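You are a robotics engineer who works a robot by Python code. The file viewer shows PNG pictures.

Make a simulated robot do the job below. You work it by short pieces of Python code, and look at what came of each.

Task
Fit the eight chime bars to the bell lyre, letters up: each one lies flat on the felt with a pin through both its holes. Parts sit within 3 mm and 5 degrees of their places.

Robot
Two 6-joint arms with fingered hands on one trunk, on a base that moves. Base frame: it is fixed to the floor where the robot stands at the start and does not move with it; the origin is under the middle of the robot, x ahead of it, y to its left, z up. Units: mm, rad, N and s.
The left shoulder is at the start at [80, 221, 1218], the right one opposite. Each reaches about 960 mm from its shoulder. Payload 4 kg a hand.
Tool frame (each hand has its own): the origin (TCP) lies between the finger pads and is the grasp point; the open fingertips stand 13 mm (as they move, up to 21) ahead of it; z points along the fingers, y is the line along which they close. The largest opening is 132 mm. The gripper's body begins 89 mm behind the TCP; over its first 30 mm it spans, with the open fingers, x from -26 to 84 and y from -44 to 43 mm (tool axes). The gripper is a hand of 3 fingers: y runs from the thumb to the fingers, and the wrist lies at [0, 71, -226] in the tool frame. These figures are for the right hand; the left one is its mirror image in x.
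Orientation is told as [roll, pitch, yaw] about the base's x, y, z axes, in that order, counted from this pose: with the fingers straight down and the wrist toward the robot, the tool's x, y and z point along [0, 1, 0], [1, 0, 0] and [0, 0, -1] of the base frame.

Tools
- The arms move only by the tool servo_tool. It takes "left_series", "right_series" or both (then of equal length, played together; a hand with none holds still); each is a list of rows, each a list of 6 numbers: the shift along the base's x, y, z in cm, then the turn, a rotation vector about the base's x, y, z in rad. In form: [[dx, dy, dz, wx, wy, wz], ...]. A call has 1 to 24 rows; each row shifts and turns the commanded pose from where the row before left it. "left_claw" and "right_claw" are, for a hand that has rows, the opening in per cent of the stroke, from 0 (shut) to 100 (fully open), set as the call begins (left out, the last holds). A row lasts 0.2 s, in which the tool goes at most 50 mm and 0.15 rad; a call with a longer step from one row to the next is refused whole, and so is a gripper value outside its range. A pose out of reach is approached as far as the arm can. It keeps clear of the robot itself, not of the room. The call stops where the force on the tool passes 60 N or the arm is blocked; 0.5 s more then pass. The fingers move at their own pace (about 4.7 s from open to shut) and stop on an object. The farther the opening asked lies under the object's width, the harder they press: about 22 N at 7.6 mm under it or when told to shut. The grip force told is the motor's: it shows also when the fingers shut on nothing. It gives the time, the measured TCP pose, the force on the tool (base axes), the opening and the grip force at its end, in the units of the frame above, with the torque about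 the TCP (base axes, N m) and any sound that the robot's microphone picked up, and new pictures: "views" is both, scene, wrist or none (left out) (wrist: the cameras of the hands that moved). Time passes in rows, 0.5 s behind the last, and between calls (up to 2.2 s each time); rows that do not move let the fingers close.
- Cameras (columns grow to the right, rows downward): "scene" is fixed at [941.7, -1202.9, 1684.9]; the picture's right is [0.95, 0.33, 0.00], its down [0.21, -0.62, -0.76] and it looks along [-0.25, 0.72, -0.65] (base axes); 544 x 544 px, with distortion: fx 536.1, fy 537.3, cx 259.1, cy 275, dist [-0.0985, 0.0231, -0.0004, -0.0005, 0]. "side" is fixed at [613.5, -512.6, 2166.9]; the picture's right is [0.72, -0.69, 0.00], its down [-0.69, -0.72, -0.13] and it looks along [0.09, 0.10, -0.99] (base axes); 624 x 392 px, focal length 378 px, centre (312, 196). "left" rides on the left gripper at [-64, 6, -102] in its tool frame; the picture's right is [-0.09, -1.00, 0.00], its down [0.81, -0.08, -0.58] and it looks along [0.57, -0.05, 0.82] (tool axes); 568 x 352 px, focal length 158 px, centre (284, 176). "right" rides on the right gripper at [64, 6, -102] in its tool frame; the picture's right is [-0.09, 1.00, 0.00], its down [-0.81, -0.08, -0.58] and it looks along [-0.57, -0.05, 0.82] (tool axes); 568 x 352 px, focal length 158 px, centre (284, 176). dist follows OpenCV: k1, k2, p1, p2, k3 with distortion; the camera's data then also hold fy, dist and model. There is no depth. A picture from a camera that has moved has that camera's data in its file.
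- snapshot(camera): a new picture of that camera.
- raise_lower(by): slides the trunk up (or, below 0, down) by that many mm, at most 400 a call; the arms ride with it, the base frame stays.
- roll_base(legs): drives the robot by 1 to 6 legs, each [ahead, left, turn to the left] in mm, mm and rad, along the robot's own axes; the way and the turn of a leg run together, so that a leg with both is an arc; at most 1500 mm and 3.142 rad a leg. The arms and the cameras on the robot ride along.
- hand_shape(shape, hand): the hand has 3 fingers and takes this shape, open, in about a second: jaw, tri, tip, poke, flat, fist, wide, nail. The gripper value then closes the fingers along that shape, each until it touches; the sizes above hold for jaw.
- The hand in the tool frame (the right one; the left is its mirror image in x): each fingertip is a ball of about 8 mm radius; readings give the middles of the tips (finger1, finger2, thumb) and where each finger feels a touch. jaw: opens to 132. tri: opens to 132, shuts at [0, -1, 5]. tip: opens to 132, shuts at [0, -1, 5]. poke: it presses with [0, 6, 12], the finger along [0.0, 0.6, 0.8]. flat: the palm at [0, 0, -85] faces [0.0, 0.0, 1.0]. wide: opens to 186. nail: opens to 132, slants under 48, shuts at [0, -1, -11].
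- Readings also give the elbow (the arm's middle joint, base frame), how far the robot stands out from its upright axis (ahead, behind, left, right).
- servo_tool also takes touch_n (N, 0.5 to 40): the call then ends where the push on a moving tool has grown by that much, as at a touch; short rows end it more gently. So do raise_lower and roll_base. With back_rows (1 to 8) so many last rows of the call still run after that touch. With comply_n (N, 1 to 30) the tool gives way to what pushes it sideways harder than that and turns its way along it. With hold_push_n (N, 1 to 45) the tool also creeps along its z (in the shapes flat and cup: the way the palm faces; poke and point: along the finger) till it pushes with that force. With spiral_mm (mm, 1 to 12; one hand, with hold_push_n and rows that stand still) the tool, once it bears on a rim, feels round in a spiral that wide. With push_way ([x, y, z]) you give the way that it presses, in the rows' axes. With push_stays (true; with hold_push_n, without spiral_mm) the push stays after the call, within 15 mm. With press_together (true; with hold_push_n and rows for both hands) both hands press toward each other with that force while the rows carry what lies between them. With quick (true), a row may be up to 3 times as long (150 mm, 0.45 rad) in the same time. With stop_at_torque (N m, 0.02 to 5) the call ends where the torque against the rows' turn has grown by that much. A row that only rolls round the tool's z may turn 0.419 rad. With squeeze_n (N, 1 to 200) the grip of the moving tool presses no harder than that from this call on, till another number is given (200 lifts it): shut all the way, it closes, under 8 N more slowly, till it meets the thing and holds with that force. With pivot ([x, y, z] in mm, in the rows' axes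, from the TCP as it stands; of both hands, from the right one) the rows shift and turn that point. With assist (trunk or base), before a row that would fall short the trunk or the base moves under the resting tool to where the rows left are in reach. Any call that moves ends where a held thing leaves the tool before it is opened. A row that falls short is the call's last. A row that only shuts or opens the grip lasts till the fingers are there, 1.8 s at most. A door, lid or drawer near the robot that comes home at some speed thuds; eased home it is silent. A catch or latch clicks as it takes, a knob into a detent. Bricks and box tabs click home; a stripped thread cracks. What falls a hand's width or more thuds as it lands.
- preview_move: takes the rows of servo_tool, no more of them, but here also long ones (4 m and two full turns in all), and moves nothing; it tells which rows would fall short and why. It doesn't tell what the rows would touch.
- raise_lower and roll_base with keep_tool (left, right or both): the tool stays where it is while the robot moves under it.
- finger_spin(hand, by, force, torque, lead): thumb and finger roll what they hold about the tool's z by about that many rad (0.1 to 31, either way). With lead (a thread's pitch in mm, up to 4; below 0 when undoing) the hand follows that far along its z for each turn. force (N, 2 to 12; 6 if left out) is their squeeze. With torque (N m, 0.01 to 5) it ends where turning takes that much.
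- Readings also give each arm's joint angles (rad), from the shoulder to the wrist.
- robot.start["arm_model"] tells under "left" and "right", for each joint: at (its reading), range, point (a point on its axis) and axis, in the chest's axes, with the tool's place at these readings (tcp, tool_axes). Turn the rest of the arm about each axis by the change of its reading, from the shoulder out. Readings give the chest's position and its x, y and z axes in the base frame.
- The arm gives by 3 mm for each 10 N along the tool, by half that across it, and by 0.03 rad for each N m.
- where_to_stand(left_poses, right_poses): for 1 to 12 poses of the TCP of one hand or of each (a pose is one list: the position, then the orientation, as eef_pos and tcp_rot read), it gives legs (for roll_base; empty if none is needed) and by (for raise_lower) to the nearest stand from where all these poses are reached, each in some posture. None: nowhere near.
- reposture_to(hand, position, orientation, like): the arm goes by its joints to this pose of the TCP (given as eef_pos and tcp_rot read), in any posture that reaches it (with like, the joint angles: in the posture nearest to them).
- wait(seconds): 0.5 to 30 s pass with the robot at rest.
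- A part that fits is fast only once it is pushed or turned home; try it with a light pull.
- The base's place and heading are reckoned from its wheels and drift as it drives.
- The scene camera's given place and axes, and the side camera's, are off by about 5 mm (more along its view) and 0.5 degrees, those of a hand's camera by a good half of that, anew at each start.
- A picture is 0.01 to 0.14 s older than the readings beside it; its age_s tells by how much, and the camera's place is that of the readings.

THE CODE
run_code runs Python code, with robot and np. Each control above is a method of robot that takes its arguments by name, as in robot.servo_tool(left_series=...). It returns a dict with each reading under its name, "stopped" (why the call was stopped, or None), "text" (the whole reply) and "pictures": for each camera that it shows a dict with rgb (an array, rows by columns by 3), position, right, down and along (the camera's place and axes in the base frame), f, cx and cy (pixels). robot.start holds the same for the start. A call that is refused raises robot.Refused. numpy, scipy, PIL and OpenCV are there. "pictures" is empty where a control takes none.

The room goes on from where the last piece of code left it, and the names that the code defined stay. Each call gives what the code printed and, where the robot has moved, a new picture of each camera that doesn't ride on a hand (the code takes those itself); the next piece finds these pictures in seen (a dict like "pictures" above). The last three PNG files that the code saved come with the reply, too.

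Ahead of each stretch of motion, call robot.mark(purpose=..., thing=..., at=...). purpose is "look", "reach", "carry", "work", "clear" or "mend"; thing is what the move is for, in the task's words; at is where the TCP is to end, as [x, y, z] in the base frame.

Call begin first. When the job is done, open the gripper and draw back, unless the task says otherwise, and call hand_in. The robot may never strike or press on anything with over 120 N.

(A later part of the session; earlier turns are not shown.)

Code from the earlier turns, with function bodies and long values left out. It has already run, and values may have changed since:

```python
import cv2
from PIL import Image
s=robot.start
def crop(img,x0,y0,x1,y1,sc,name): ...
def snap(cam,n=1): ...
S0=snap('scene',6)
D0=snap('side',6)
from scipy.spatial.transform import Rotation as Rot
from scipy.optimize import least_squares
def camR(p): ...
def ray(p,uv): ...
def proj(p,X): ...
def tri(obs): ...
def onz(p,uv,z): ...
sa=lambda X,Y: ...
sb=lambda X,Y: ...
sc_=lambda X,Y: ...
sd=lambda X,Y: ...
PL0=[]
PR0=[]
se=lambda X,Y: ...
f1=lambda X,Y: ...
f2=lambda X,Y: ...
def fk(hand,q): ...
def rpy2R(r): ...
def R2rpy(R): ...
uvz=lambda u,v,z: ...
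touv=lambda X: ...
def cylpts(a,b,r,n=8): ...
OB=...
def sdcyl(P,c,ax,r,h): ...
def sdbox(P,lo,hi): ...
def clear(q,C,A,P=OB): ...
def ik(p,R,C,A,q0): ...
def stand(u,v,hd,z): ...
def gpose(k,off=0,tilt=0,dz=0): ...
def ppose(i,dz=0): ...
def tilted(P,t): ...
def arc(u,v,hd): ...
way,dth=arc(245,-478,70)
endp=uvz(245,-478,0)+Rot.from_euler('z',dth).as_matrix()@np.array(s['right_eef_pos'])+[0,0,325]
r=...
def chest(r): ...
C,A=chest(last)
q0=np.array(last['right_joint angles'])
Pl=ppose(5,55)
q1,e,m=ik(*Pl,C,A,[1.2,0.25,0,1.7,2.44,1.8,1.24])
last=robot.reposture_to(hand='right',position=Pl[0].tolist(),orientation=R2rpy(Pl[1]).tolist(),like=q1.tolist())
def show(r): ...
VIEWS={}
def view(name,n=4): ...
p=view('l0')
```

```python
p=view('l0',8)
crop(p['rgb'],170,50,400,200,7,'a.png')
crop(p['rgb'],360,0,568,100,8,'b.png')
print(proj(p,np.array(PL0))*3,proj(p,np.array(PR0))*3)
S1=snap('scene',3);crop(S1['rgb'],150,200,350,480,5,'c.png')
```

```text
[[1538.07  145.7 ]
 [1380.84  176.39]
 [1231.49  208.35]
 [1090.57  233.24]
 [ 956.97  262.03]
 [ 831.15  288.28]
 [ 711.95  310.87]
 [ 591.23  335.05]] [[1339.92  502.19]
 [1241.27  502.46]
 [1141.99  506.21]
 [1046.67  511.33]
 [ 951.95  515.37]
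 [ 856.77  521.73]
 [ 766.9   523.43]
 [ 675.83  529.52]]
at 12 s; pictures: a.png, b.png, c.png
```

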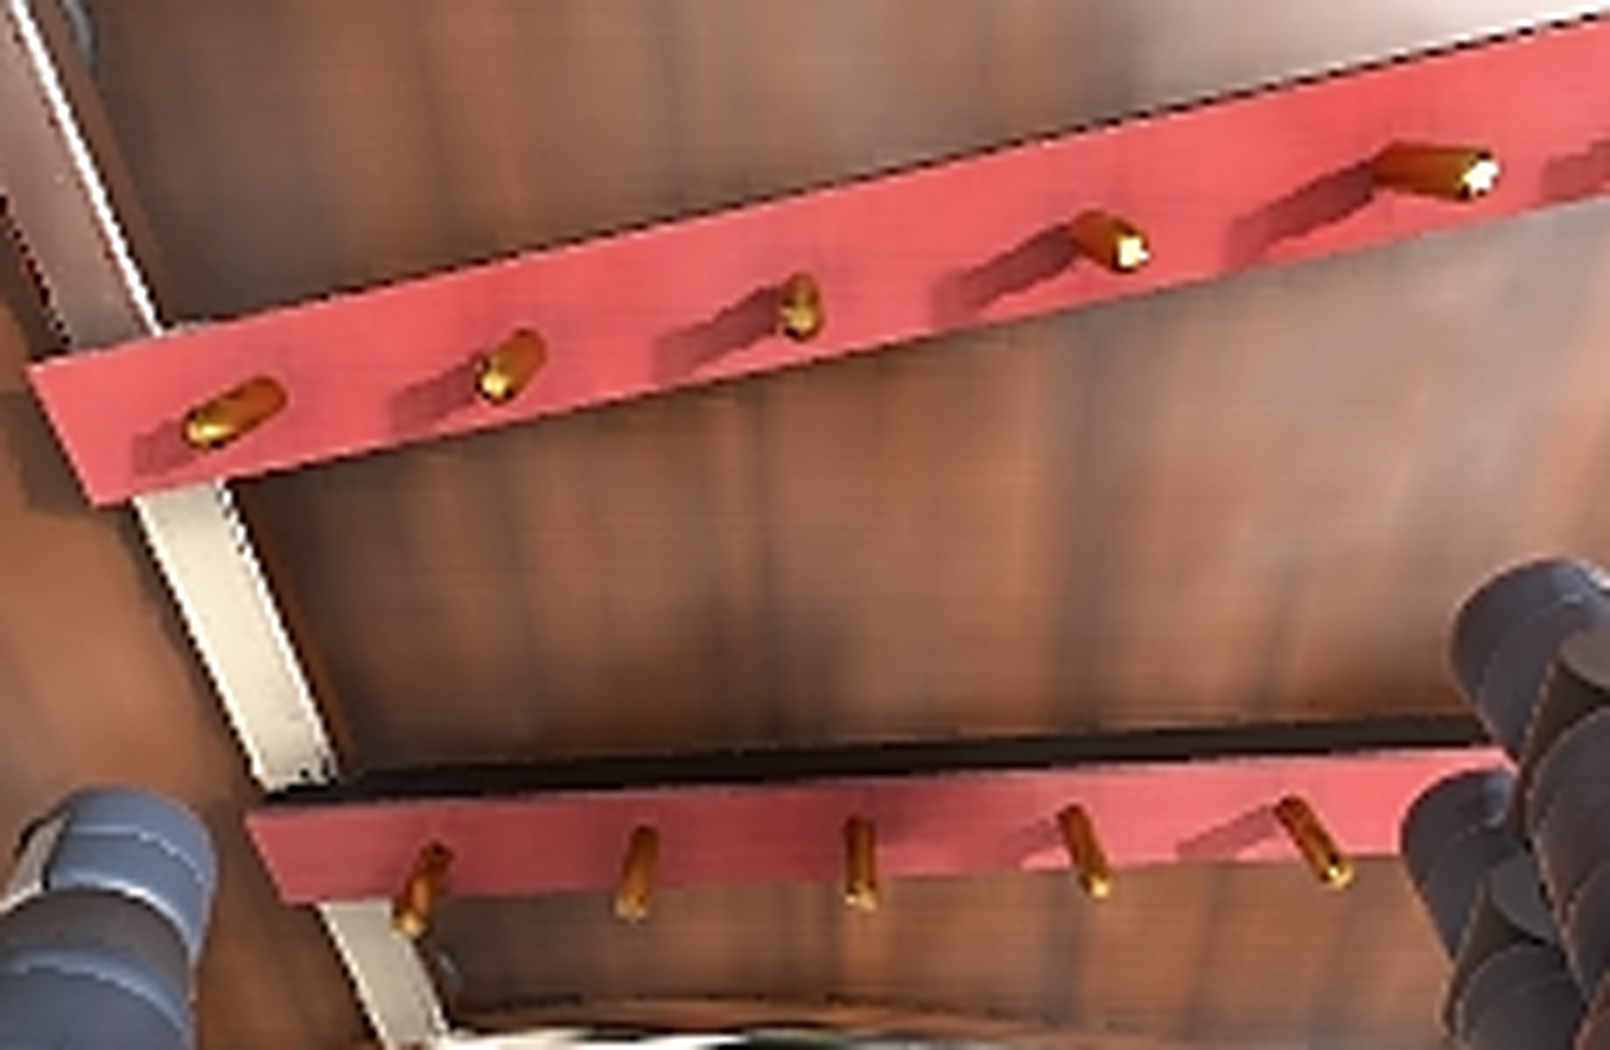

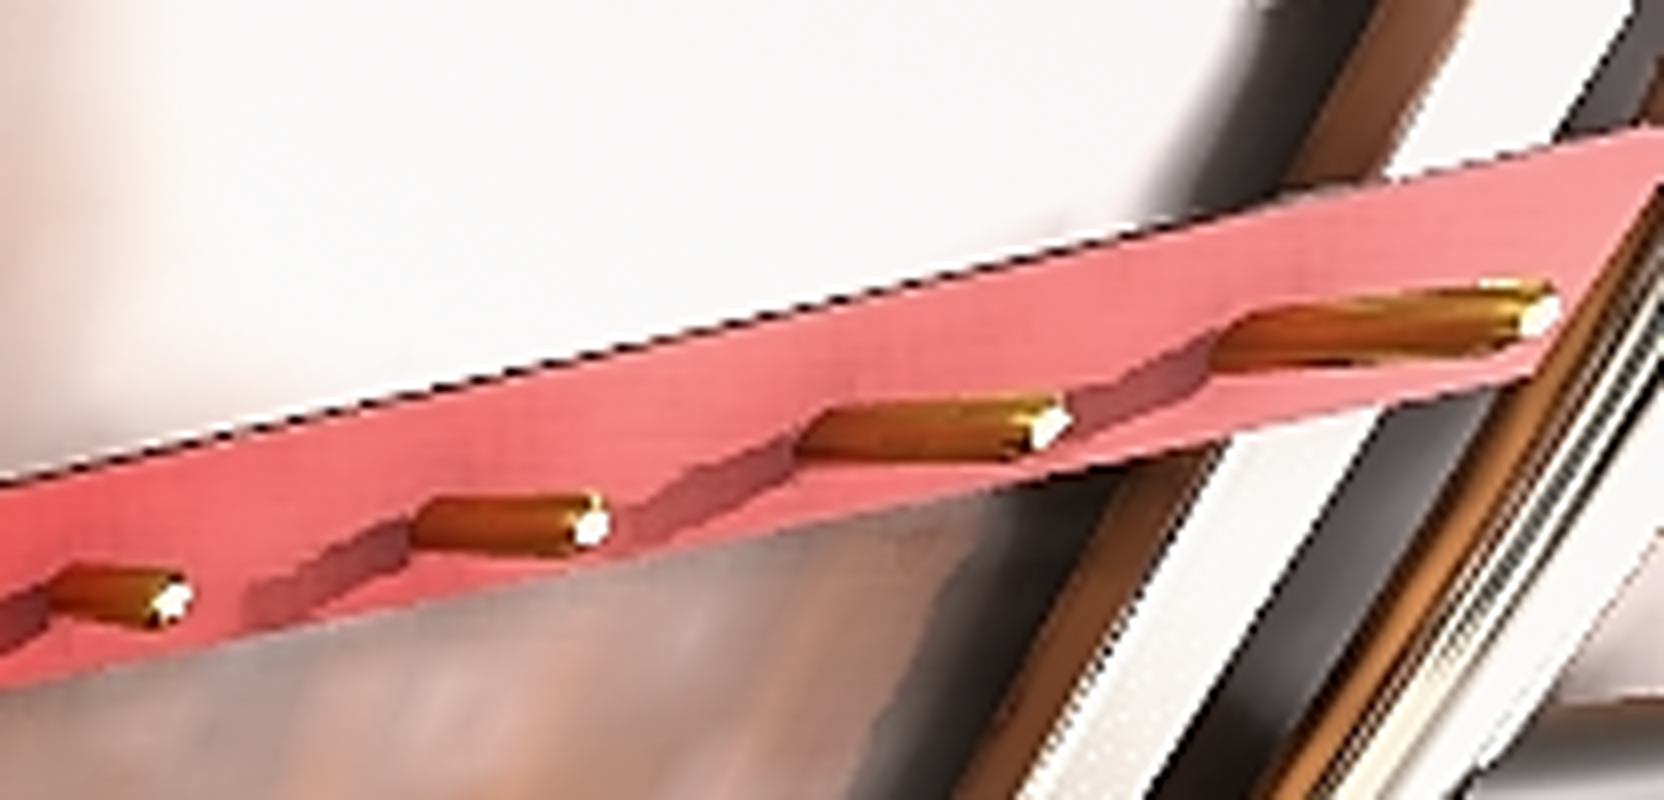

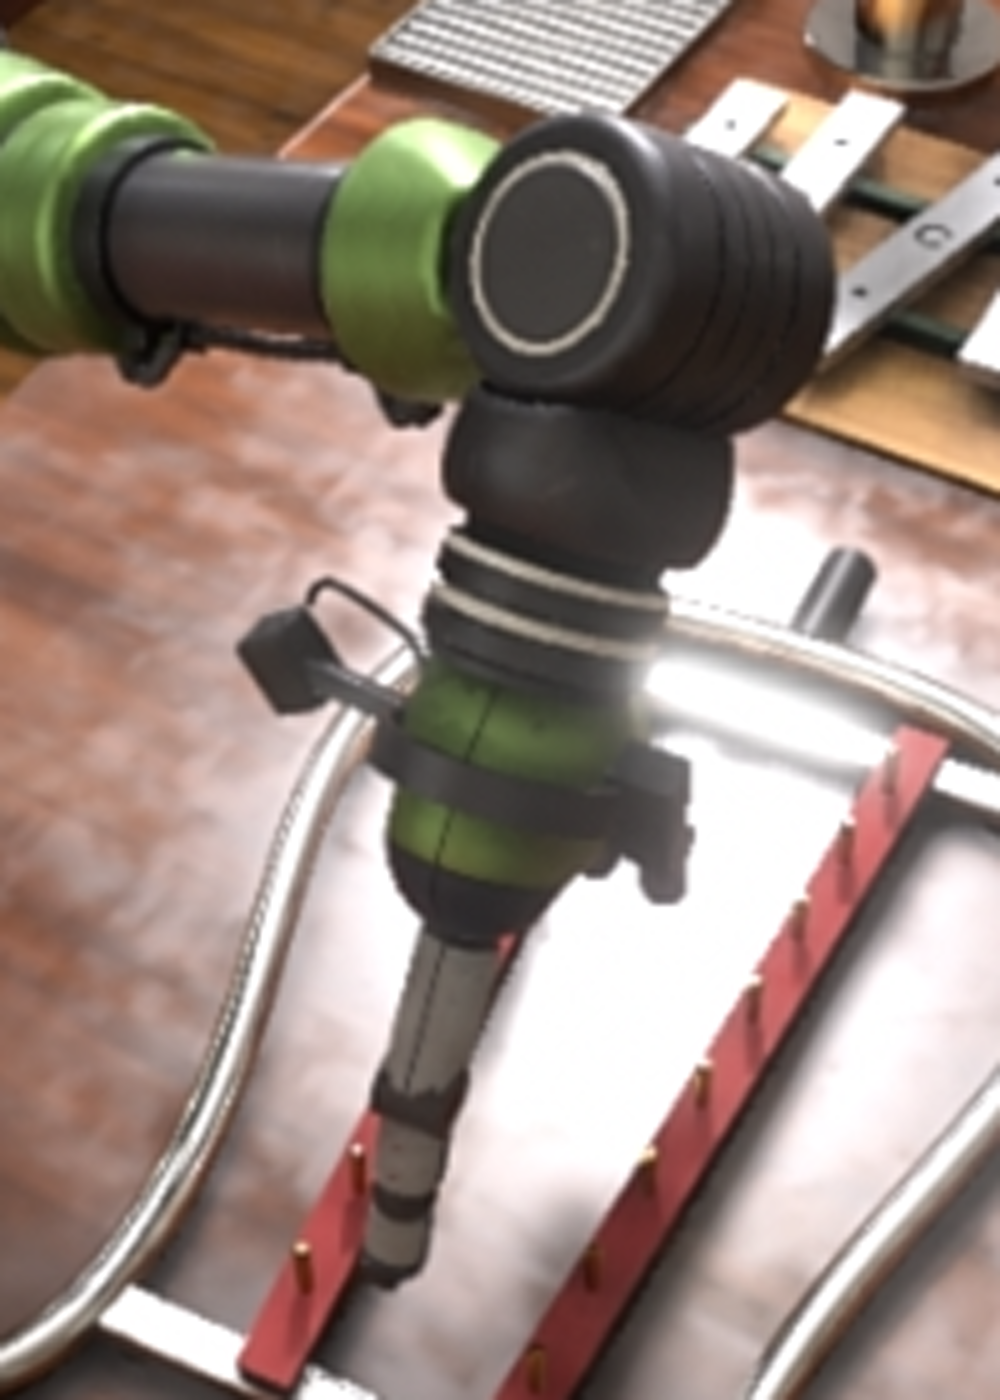

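```python
ga=lambda X,Y:(170+X/7,50+Y/7); gb=lambda X,Y:(360+X/8,Y/8)
topL={7:ga(203,428),6:ga(495,381),5:ga(800,319),4:ga(1130,251),3:ga(1479,177),2:gb(591,526),1:gb(1049,425),0:gb(1539,315)}
topR={7:ga(407,925),6:ga(631,910),5:ga(862,901),4:ga(1099,888),3:ga(1338,877),0:(1397/3,511/3)}
Xs=np.array([PL0[i] for i in topL]+[PR0[i] for i in topR]);us=np.array(list(topL.values())+list(topR.values()));Xs[:,2]=996.6
c=Xs.mean(0)
f=lambda x:(proj(p,Rot.from_euler('z',x[3]).apply(Xs-c)+c+x[:3])-us).ravel()
r=least_squares(f,np.zeros(4));print(r.x,np.degrees(r.x[3]),np.abs(r.fun).mean())
zz=996.6+r.x[2]
for i in range(8):
    l=onz(p,topL[i],zz);print(i,l,(onz(p,topR[i],zz),np.linalg.norm(onz(p,topR[i],zz)-l)) if i in topR else '',np.linalg.norm(l-onz(p,topL[i-1],zz)) if i else '')
print(tri([(S0,sc_(775,150)),(D0,sd(256,190))]))
```

```text
[-1.12  7.42 13.84  0.01] 0.37375124878130034 0.5724858956405734
0 [ 754.43 -574.69 1010.44] (array([ 857.72, -586.57, 1010.44]), np.float64(103.96246973518471)) 
1 [ 753.78 -610.59 1010.44]  35.90211048893437
2 [ 752.98 -646.82 1010.44]  36.23448286668407
3 [ 750.83 -682.71 1010.44] (array([ 840.38, -692.16, 1010.44]), np.float64(90.0478866582754)) 35.96278262543433
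4 [ 749.7  -718.76 1010.44] (array([ 834.5 , -727.59, 1010.44]), np.float64(85.26186859705)) 36.065311862970056
5 [ 748.36 -755.07 1010.44] (array([ 828.98, -763.26, 1010.44]), np.float64(81.03723300563149)) 36.33102398545915
6 [ 746.97 -790.67 1010.44] (array([ 822.85, -798.36, 1010.44]), np.float64(76.26827789627252)) 35.633455953455744
7 [ 744.29 -826.06 1010.44] (array([ 817.97, -833.27, 1010.44]), np.float64(74.03155145379245)) 35.487431972667814
(array([ 816.75, -529.84,  966.99]), [1.1, 1.1])
at 12 s; pictures: none, as the robot has not moved
```

```python
def cur(): return np.array(last['right_eef_pos']),rpy2R(last['right_tcp_rot'])
from scipy.interpolate import PchipInterpolator
def rows_path(wps,vmax=40,wmax=0.13,nmin=1,start=None):
    p0,R0_=start if start is not None else cur()
    K=np.array([np.r_[p0,0,0,0]]+[np.r_[p,Rot.from_matrix(R@R0_.T).as_rotvec()] for p,R in wps])
    dK=np.diff(K,axis=0);seg=np.maximum(np.maximum(np.linalg.norm(dK[:,:3],axis=1)/vmax,np.linalg.norm(dK[:,3:],axis=1)/wmax),1e-3)
    T=np.r_[0,np.cumsum(seg)];F=PchipInterpolator(T,K)
    for n in range(max(nmin,int(np.ceil(T[-1]))),60):
        w=np.minimum(1,np.minimum(np.arange(n)+0.7,n-np.arange(n)-0.3)/2.2);Q=F(np.r_[0,np.cumsum(w)]/w.sum()*T[-1])
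        rr=Rot.from_rotvec(Q[:,3:]);dr=(rr[1:]*rr[:-1].inv()).as_rotvec();dp=np.diff(Q[:,:3],axis=0)
        if np.linalg.norm(dp,axis=1).max()<=vmax*1.1 and np.linalg.norm(dr,axis=1).max()<=wmax*1.1:break
    return np.c_[dp/10,dr].tolist(),[(q[:3],r.as_matrix()@R0_) for q,r in zip(Q[1:],rr[1:])]
OFF=np.array([-1.1,7.4,13.8])
def check(poses,verbose=False):
    C,A=chest(last);q=np.array(last['right_joint angles']);worst=1e9;mm=9
    for p_,R_ in poses:
        q,e,m=ik(p_,R_,C,A,q);c=clear(q,C,A,OB+OFF);cl=min(c[a] for a in('wrist','fore','flange','hand'));worst=min(worst,cl);mm=min(mm,m if e<0.5 else -1)
        if verbose:print(touv(p_),q,round(e,1),round(m,2),round(cl))
    return round(worst,1),round(mm,2)
def brief(r):
    ex={k:r[k] for k in r if not(k.startswith('left') or k in('t','stopped','text','pictures','stands out','chest axes','chest position','trunk travel left (down, up)','robot x, y, heading','right_shape','right_eef_pos','right_tcp_rot','right_force','right_moment','right_opening','right_gripper_force','right_fingertips','right_joint angles','right_elbow'))}
    print('t',r['t'],'stop',r['stopped'],'pos',r['right_eef_pos'],r['right_tcp_rot'],'F',r['right_force'],'M',r['right_moment'],'open',r['right_opening'],r['right_gripper_force'],r['right_fingertips'],'chest z',r['chest position'][2],ex)
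def servo(rows,**kw):
    global last
    last=robot.servo_tool(right_series=rows,**kw);brief(last);return last
def go(wps,vmax=40,wmax=0.13,nmin=1,**kw):
    rows,poses=rows_path(wps,vmax,wmax,nmin);ck=check(poses);print('rows',len(rows),'clearance,margin',ck)
    assert ck[0]>10 and ck[1]>0.01 and len(rows)<=24
    return servo(rows,**kw)
Pl=ppose(1,55)
go([(Pl[0]+[0,7,0],Pl[1])],nmin=14,right_claw=27)
p=view('l1',8);crop(p['rgb'],0,0,568,352,3,'a.png')
```

```text
rows 14 clearance,margin (np.float64(247.7), np.float64(0.07))
t 15.7 stop None pos [803.2, -617.6, 1047.8] [-0.002, 0.003, 1.461] F [-0.2, -1.1, -0.1] M [0.0, -0.01, -0.01] open 34.6 0.0 [[12.5, 25.3, 5.4], [-12.4, 24.5, 4.0], [0.3, -26.9, 4.4]] chest z 1542.5 {"right joints allow a turn about the tool's z of": [0.0, -1.047]}
at 16 s; pictures: scene, side, a.png
```

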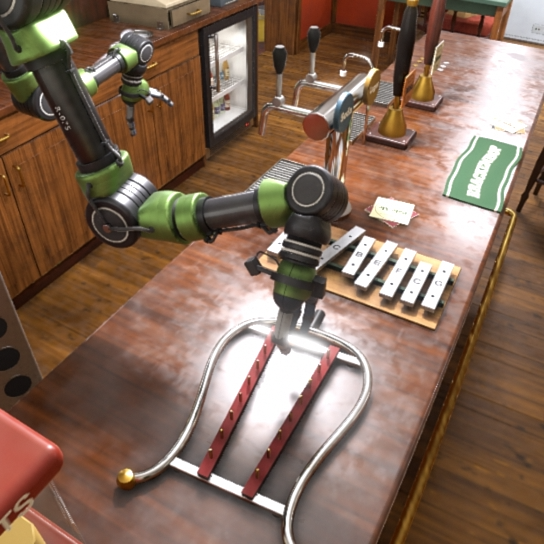

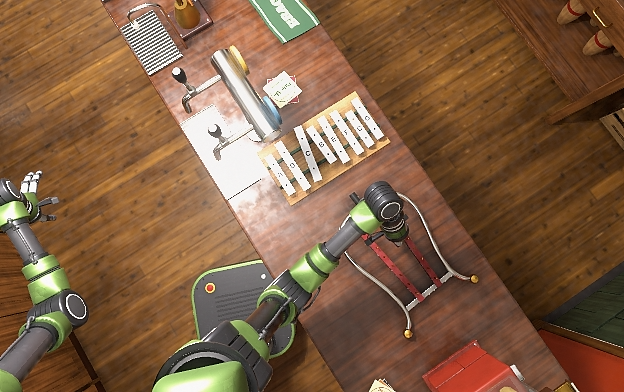

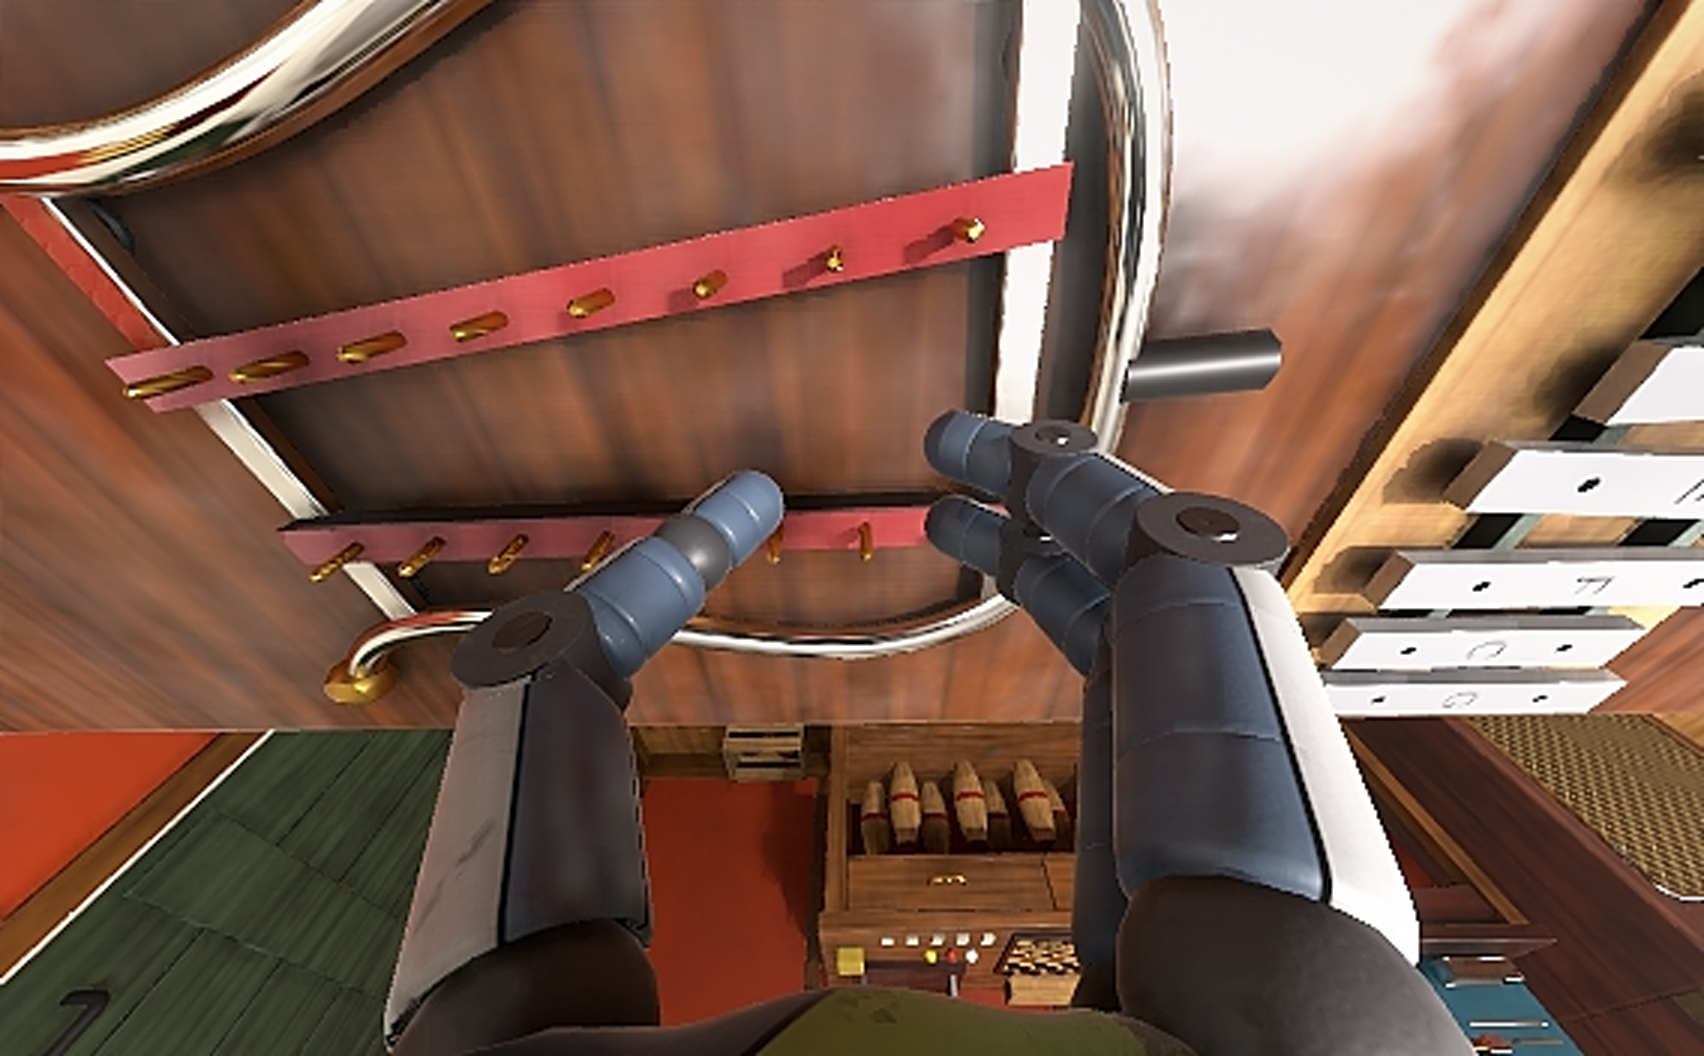

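```python
def maps(p):
    a=p['avg'];R,G,B=a[...,0],a[...,1],a[...,2]
    return (G-B)/(G+B+20),(R-2*G+B)/(R+G+B+30)
ims=[]
for n in('l0','l1'):
    m1,m2=maps(VIEWS[n]);ims+= [np.clip(m1[:210]*400+40,0,255),np.clip(m2[:210]*600+40,0,255)]
crop(np.vstack(ims).astype(np.uint8),0,0,568,840,2,'a.png')
crop(p['rgb'],30,70,260,210,7,'b.png')
crop(p['rgb'],215,45,375,200,8,'c.png')
```

```text
at 16 s; pictures: a.png, b.png, c.png
```

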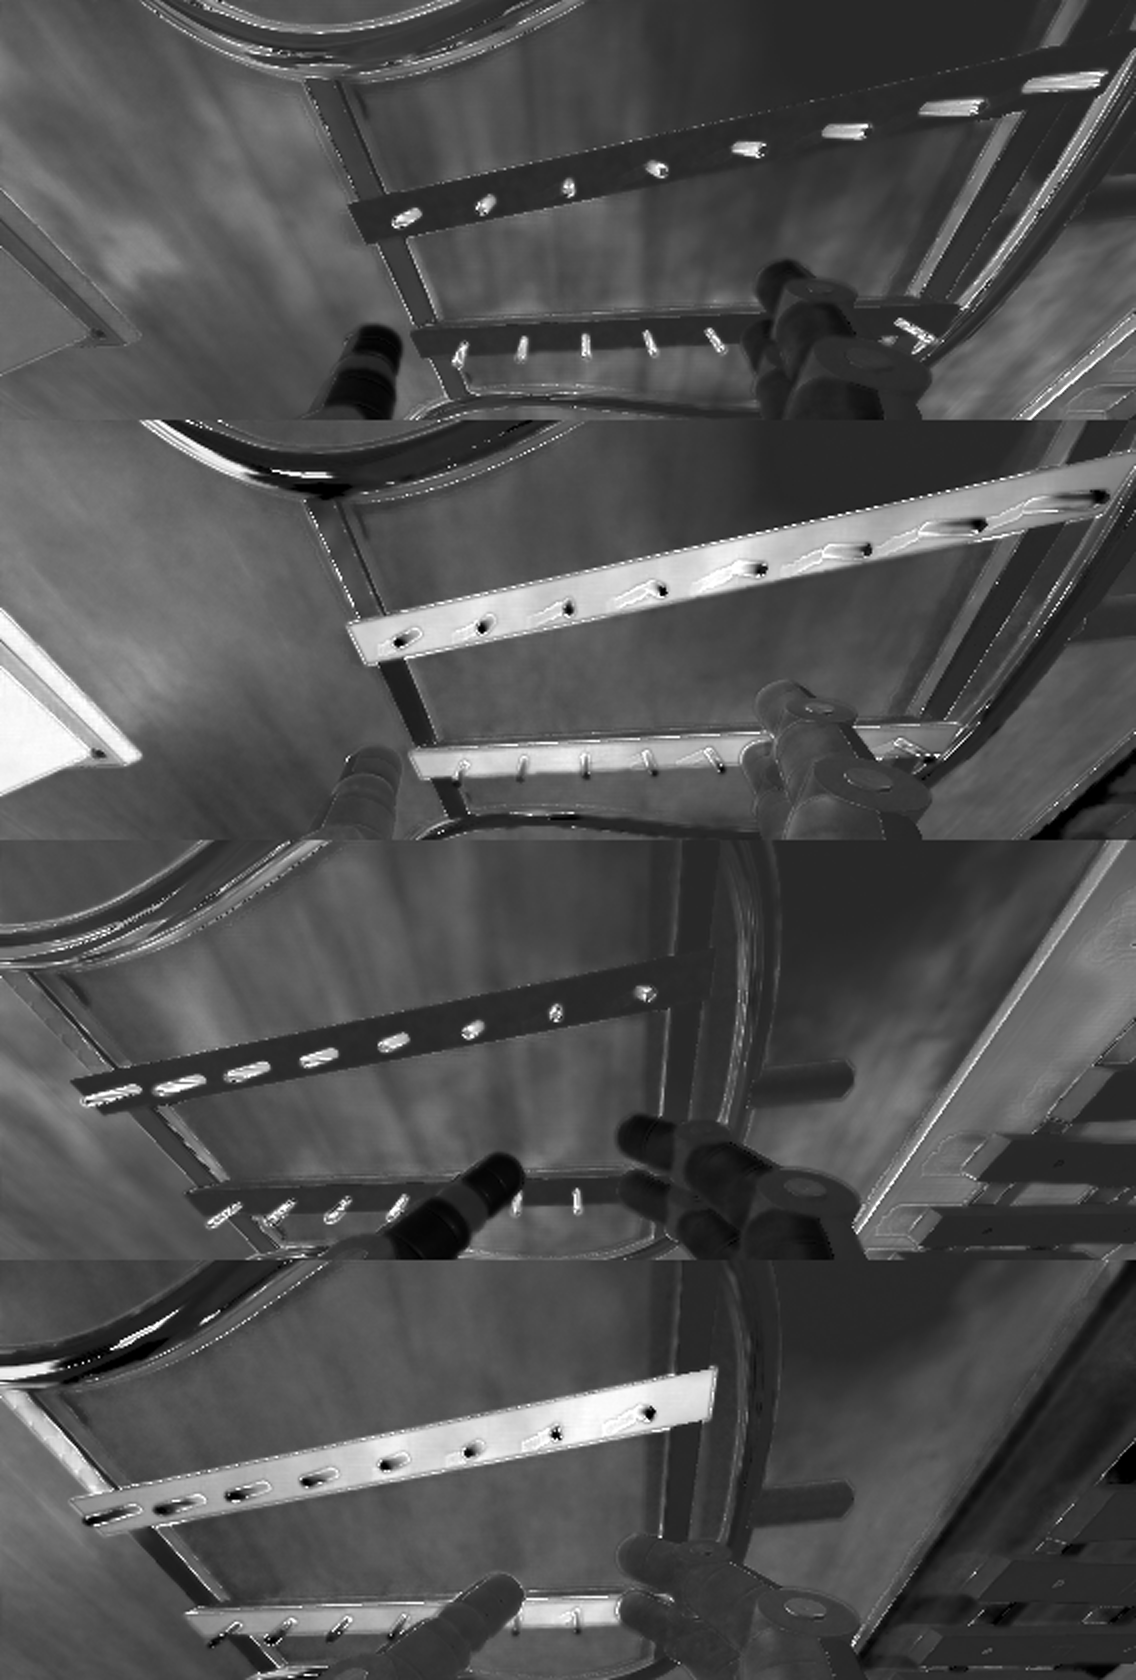

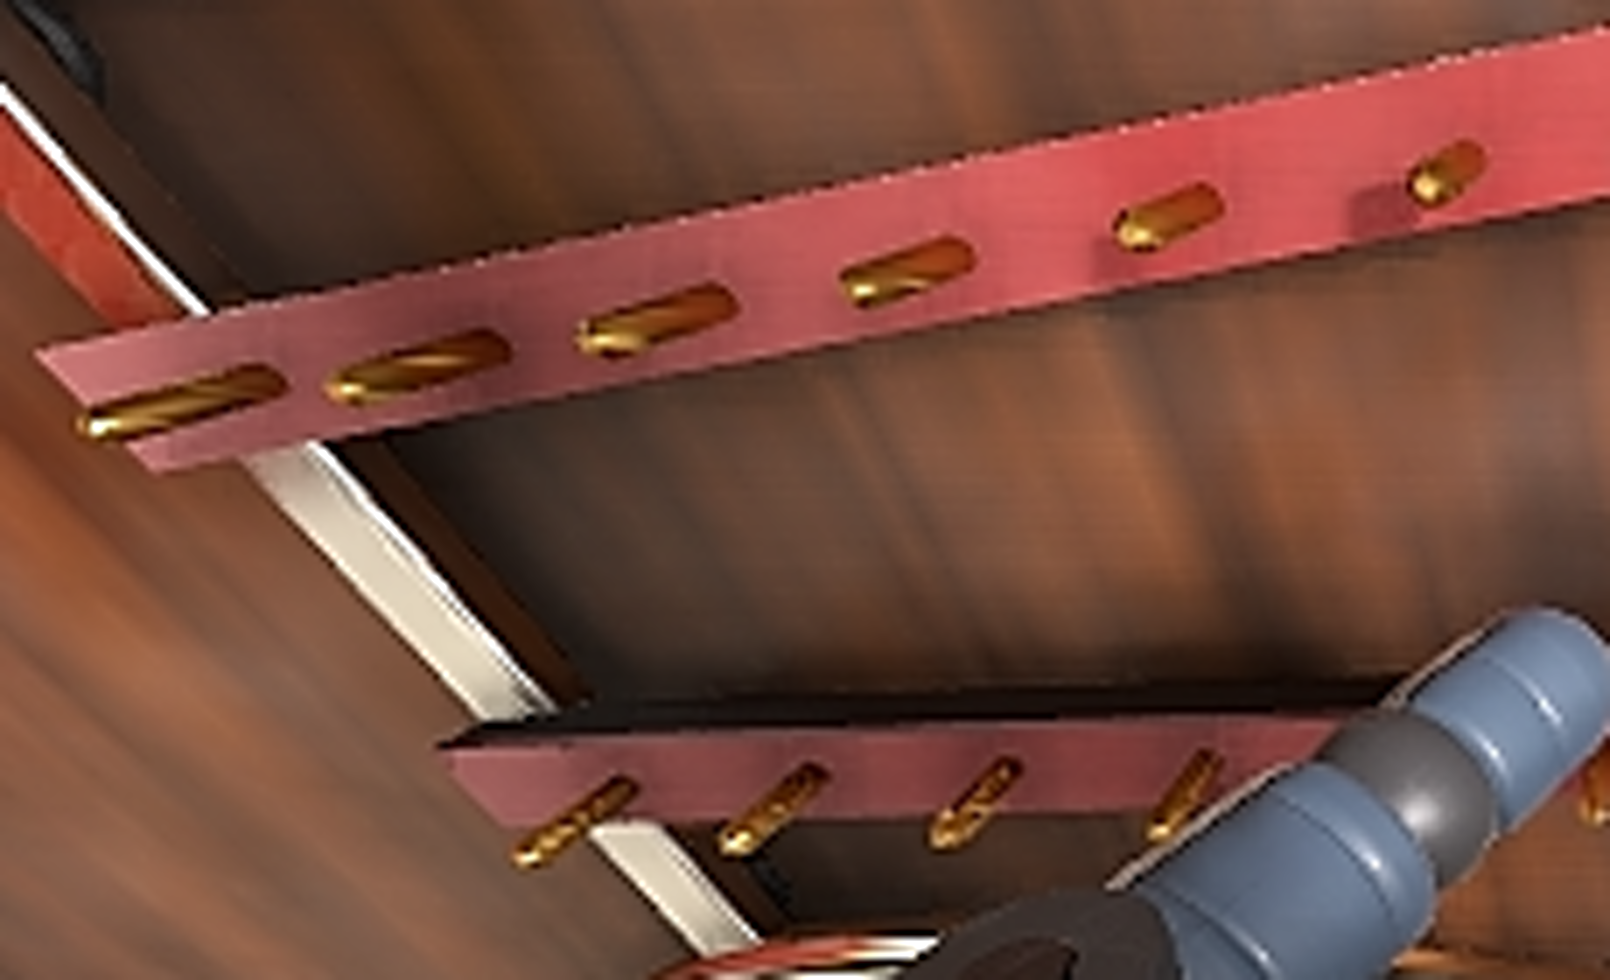

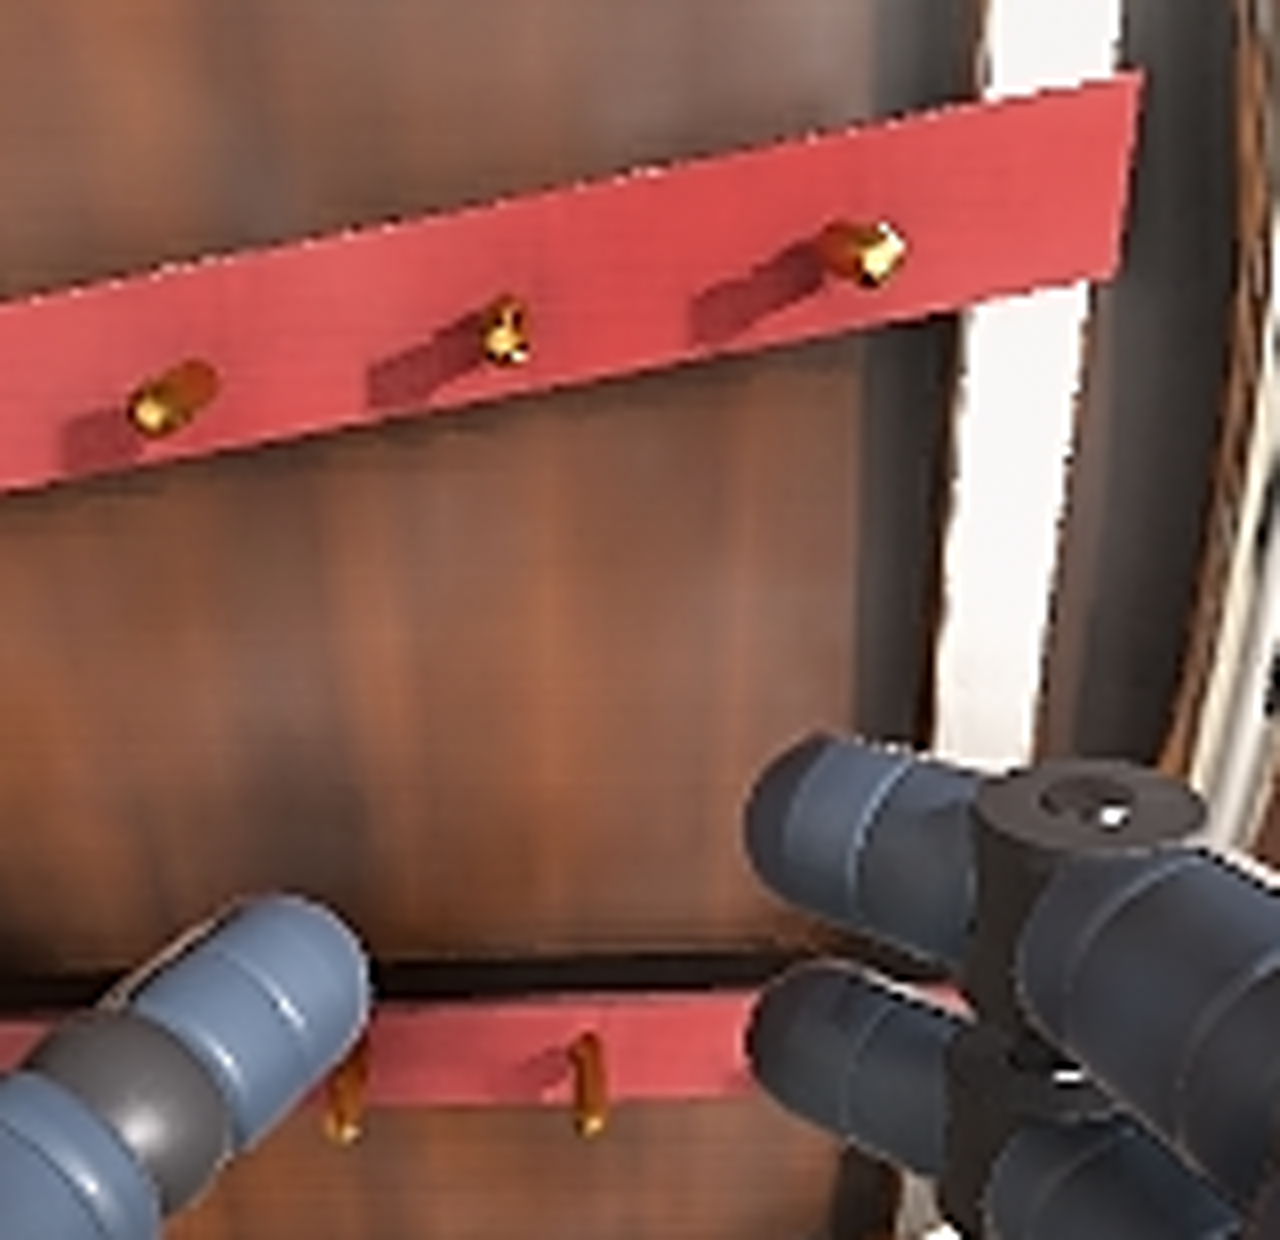

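```python
from scipy.ndimage import map_coordinates,gaussian_filter
ha=lambda X,Y:(30+X/7,70+Y/7); hb=lambda X,Y:(215+X/8,45+Y/8)
obs={'l0':dict(L=topL,R=topR,F={(-1,'no'):ga(28,368),(-1,'ni'):ga(94,507),(1,'ni'):ga(245,817),(1,'no'):ga(286,905)}),
 'l1':dict(L={7:ha(95,427),6:ha(342,390),5:ha(596,342),4:ha(860,292),3:ha(1138,238),2:hb(150,413),1:hb(504,341),0:hb(878,262)},R={7:ha(527,857),6:ha(734,846),5:ha(944,839),2:hb(344,1132),1:hb(592,1125)},
   F={(-1,'no'):ha(33,351),(-1,'ni'):ha(158,474),(1,'ni'):ha(441,752),(1,'no'):ha(510,826),(-1,'wo'):hb(1143,72),(-1,'wi'):hb(1116,276)})}
def mkmodel(m):
    return dict(s=m[:8],h=m[8],r=m[9],fw=m[10],fx0=m[11],fx1=m[12],fy0=m[13],fy1=m[14],pitch=36.0,ch=m[15])
def pin(M,side,i,z=0): return np.array([side*M['s'][i]/2,-i*M['pitch'],z])
def fcorner(M,side,n):
    a=np.array([side*M['fx0'],M['fy0'],0]);b=np.array([side*M['fx1'],M['fy1'],0]);d=(a-b)/np.linalg.norm(a-b);o=side*np.array([d[1],-d[0],0])
    return (a if n[0]=='w' else b)+o*M['fw']*(1 if n[1]=='o' else -1)
FX=158.3
def pj(cp,X):  # cp=(pos,R) of camera in the model frame
    c=(np.atleast_2d(X)-cp[0])@cp[1];return c[:,:2]/c[:,2:]*FX+[284,176]
def pert(cp,x): return cp[0]+x[:3],Rot.from_rotvec(x[3:6]).as_matrix()@cp[1]
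LY=(np.array([806.1,-580.6,990.4]),Rot.from_euler('z',np.radians(-5.9)).as_matrix())
def cam_in(p,F): return (p['position']-F[0])@F[1],F[1].T@camR(p)
m0=np.r_[104,99,94.4,90,85.5,81,77,73,20,2.5,10,53,35,25,-277,2]
names=['l0','l1']
def f(x):
    M=mkmodel(x[:16]);r=[]
    for j,n in enumerate(names):
        cp=pert(cam_in(VIEWS[n],LY),x[16+6*j:22+6*j])
        for sd_,k in((-1,'L'),(1,'R')):
            for i,uv in obs[n][k].items(): r.append(pj(cp,pin(M,sd_,i,M['h']))[0]-uv)
        for (sd_,k),uv in obs[n]['F'].items(): r.append(pj(cp,fcorner(M,sd_,k))[0]-uv)
    return np.r_[np.ravel(r),(x[:16]-m0)*0.01]
r=least_squares(f,np.r_[m0,np.zeros(12)]);xb=r.x
print(r.x[:16],r.x[16:19],np.degrees(r.x[19:22]),r.x[22:25],np.degrees(r.x[25:]),np.sqrt((r.fun**2).mean()))
def edge1d(img,uv,n,sign,rng=2.0,mins=5):
    # sub-pixel edge along n; sign=+1: value falls going outward
    t=np.arange(-rng-1,rng+1.01,0.25);P=uv[:,None,:]+t[None,:,None]*n[:,None,:]
    v=map_coordinates(img,[P[...,1]-0.5,P[...,0]-0.5],order=3,mode='nearest')
    g=-np.gradient(v,0.25,axis=1); g=np.abs(g) if sign==0 else g*sign
    gi=g.copy();gi[:,np.abs(t)>rng]=-1e9;k=gi.argmax(1);I=np.arange(len(k));a,b,c=g[I,k-1],g[I,k],g[I,k+1]
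    off=t[k]+0.25*0.5*(a-c)/np.minimum(a-2*b+c,-1e-6)
    ok=(b>mins)&(b>=a)&(b>=c)&(uv[:,0]>4)&(uv[:,0]<564)&(uv[:,1]>4)&(uv[:,1]<348)
    return off,ok,b
def samp(img,uv): return np.stack([map_coordinates(img[...,c],[uv[:,1]-.5,uv[:,0]-.5],order=1,mode='nearest') for c in range(3)],1)
def isfelt(c): return (c[:,0]-c[:,1]>0.22*c[:,0])&(np.abs(c[:,1]-c[:,2]+4)<0.09*c[:,0]+2)&(c[:,0]>60)
ANG=np.linspace(0,2*np.pi,48,endpoint=False);CIRC=np.c_[np.cos(ANG),np.sin(ANG),0*ANG]
def lyre_samples(M,cp):
    # returns list of (kind,side,i,a,b) describing silhouette points
    S=[]
    for sd_ in(-1,1):
        for i in range(8):
            c=pin(M,sd_,i);d=cp[0]-c;a0=np.arctan2(d[1],d[0]);da=np.arccos(min(0.99,M['r']/np.hypot(d[0],d[1])))
            Lpx=np.linalg.norm(np.diff(pj(cp,[c,c+[0,0,M['h']]]),axis=0));n=int(np.clip(Lpx/1.5,1,10))
            for z in (np.arange(n)+.5)/n:
                S+=[(0,sd_,i,a0+da,z),(0,sd_,i,a0-da,z)]
            for a in np.linspace(-1.2,1.2,7): S+=[(0,sd_,i,a0+a,0),(0,sd_,i,a0+np.pi+a,1)] if np.hypot(d[0],d[1])<0.45*d[2] else [(0,sd_,i,a0+a,0)]
        for t in np.linspace(0.01,0.99,60): S+=[(1,sd_,0,t,0),(1,sd_,0,t,1)]
        for t in np.linspace(0.15,0.85,7): S+=[(2,sd_,0,0,t),(2,sd_,0,1,t)]
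    return np.array(S)
def lyre_pts(M,S,eps=0,tan=0):
    k,sd_,i,a,b=S.T;i=i.astype(int);ap=a+tan*0.01
    P=np.c_[sd_*M['s'][i]/2+(M['r']+eps)*np.cos(ap),-i*M['pitch']+(M['r']+eps)*np.sin(ap),b*(M['h']-M['ch'])]
    a2=a+np.where(k==1,tan*1e-3,(2*a-1)*eps/300);b2=b+np.where(k==1,(2*b-1)*eps/20,tan*1e-2)
    for s_ in(-1,1):
        m=(k>0)&(sd_==s_);c=fcorner(M,s_,'wi');P[m]=c+np.outer(a2[m],fcorner(M,s_,'ni')-c)+np.outer(b2[m],fcorner(M,s_,'wo')-c)
    return P
def lyre_meas(p,M,cp,rng=1.5,maskf=None):
    S=lyre_samples(M,cp);uv=pj(cp,lyre_pts(M,S));t=pj(cp,lyre_pts(M,S,tan=1))-uv;n=np.c_[t[:,1],-t[:,0]];n/=np.linalg.norm(n,axis=1)[:,None]
    n*=np.sign(((pj(cp,lyre_pts(M,S,eps=.1))-uv)*n).sum(1))[:,None]
    a=p['avg'];I1=gaussian_filter(a[...,1]-a[...,2],0.5)-0.3*gaussian_filter(a[...,2],0.5);I2=gaussian_filter(a[...,0]-2*a[...,1]+a[...,2],0.5)
    o1,k1,_=edge1d(I1,uv,n,1,rng,10);o2,k2,_=edge1d(I2,uv,n,1,rng,12)
    ip=S[:,0]==0;off=np.where(ip,o1,o2);e=uv+n*off[:,None]
    ok=np.where(ip,k1&isfelt(samp(a,e+n*2)),k2&isfelt(samp(a,e-n*2)))
    if maskf is not None: ok&=maskf(e,S)
    return S[ok],e[ok],n[ok]
def lyre_res(M,cp,ms):
    S,e,n=ms;return ((pj(cp,lyre_pts(M,S))-e)*n).sum(1)*np.where(S[:,0]==1,0.6,1)
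x=xb.copy()
for it in range(3):
    MS=[lyre_meas(VIEWS[n],mkmodel(x[:16]),pert(cam_in(VIEWS[n],LY),x[16+6*j:22+6*j])) for j,n in enumerate(names)]
    g=lambda x:np.r_[np.concatenate([lyre_res(mkmodel(x[:16]),pert(cam_in(VIEWS[n],LY),x[16+6*j:22+6*j]),MS[j]) for j,n in enumerate(names)]),f(x)]
    r=least_squares(g,x,loss='soft_l1',f_scale=0.2);x=r.x
    print(x[:16],x[16:19],np.degrees(x[19:22]),x[22:25],np.degrees(x[25:]),np.median(np.abs(r.fun)),len(r.fun))
LM=mkmodel(x[:16]);xl=x.copy()
def overlay(p,pts_list,box,sc,name):
    x0,y0,x1,y1=box;im=cv2.resize(p['rgb'][y0:y1,x0:x1],None,fx=sc,fy=sc,interpolation=cv2.INTER_CUBIC)
    for pts,col in pts_list:
        for u in pts:
            if abs(u).max()<2000: cv2.circle(im,(int((u[0]-x0)*sc),int((u[1]-y0)*sc)),1,col,-1)
    if name: Image.fromarray(im).save(name)
    return im
cp=pert(cam_in(p,LY),x[22:28])
overlay(p,[(pj(cp,lyre_pts(LM,lyre_samples(LM,cp))),(0,255,255)),(MS[1][1],(0,255,0))],(130,45,370,200),7,'a.png');
```

```text
[ 105.06   99.35   93.88   90.57   85.76   81.24   76.91   74.62   20.28    2.5     8.98   55.52   35.2    30.3  -281.6     2.  ] [-2.3  -0.76  0.23] [ 0.02 -0.48 -0.18] [-1.2  -0.66  1.83] [ 0.2  -0.25 -0.19] 0.26118104820996957
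[ 104.79   98.86   93.33   90.76   85.66   80.89   76.47   74.11   20.37    2.36    9.18   55.42   34.98   30.49 -282.12    0.91] [-1.69 -0.74  0.65] [ 0.03 -0.25 -0.21] [-0.57 -0.43  1.85] [ 0.17 -0.07 -0.2 ] 0.11047679479914582 1106
[ 104.78   98.85   93.34   90.76   85.68   80.9    76.43   74.15   20.37    2.36    9.18   55.42   34.97   30.55 -282.1     0.69] [-1.66 -0.73  0.69] [ 0.03 -0.23 -0.21] [-0.41 -0.47  1.96] [ 0.19 -0.01 -0.2 ] 0.11403284667861639 1101
[ 104.78   98.85   93.34   90.77   85.69   80.9    76.43   74.15   20.38    2.36    9.18   55.43   34.98   30.55 -282.11    0.7 ] [-1.69 -0.73  0.69] [ 0.03 -0.24 -0.21] [-0.44 -0.48  1.96] [ 0.19 -0.02 -0.2 ] 0.11271078975923435 1096
at 16 s; pictures: a.png
```

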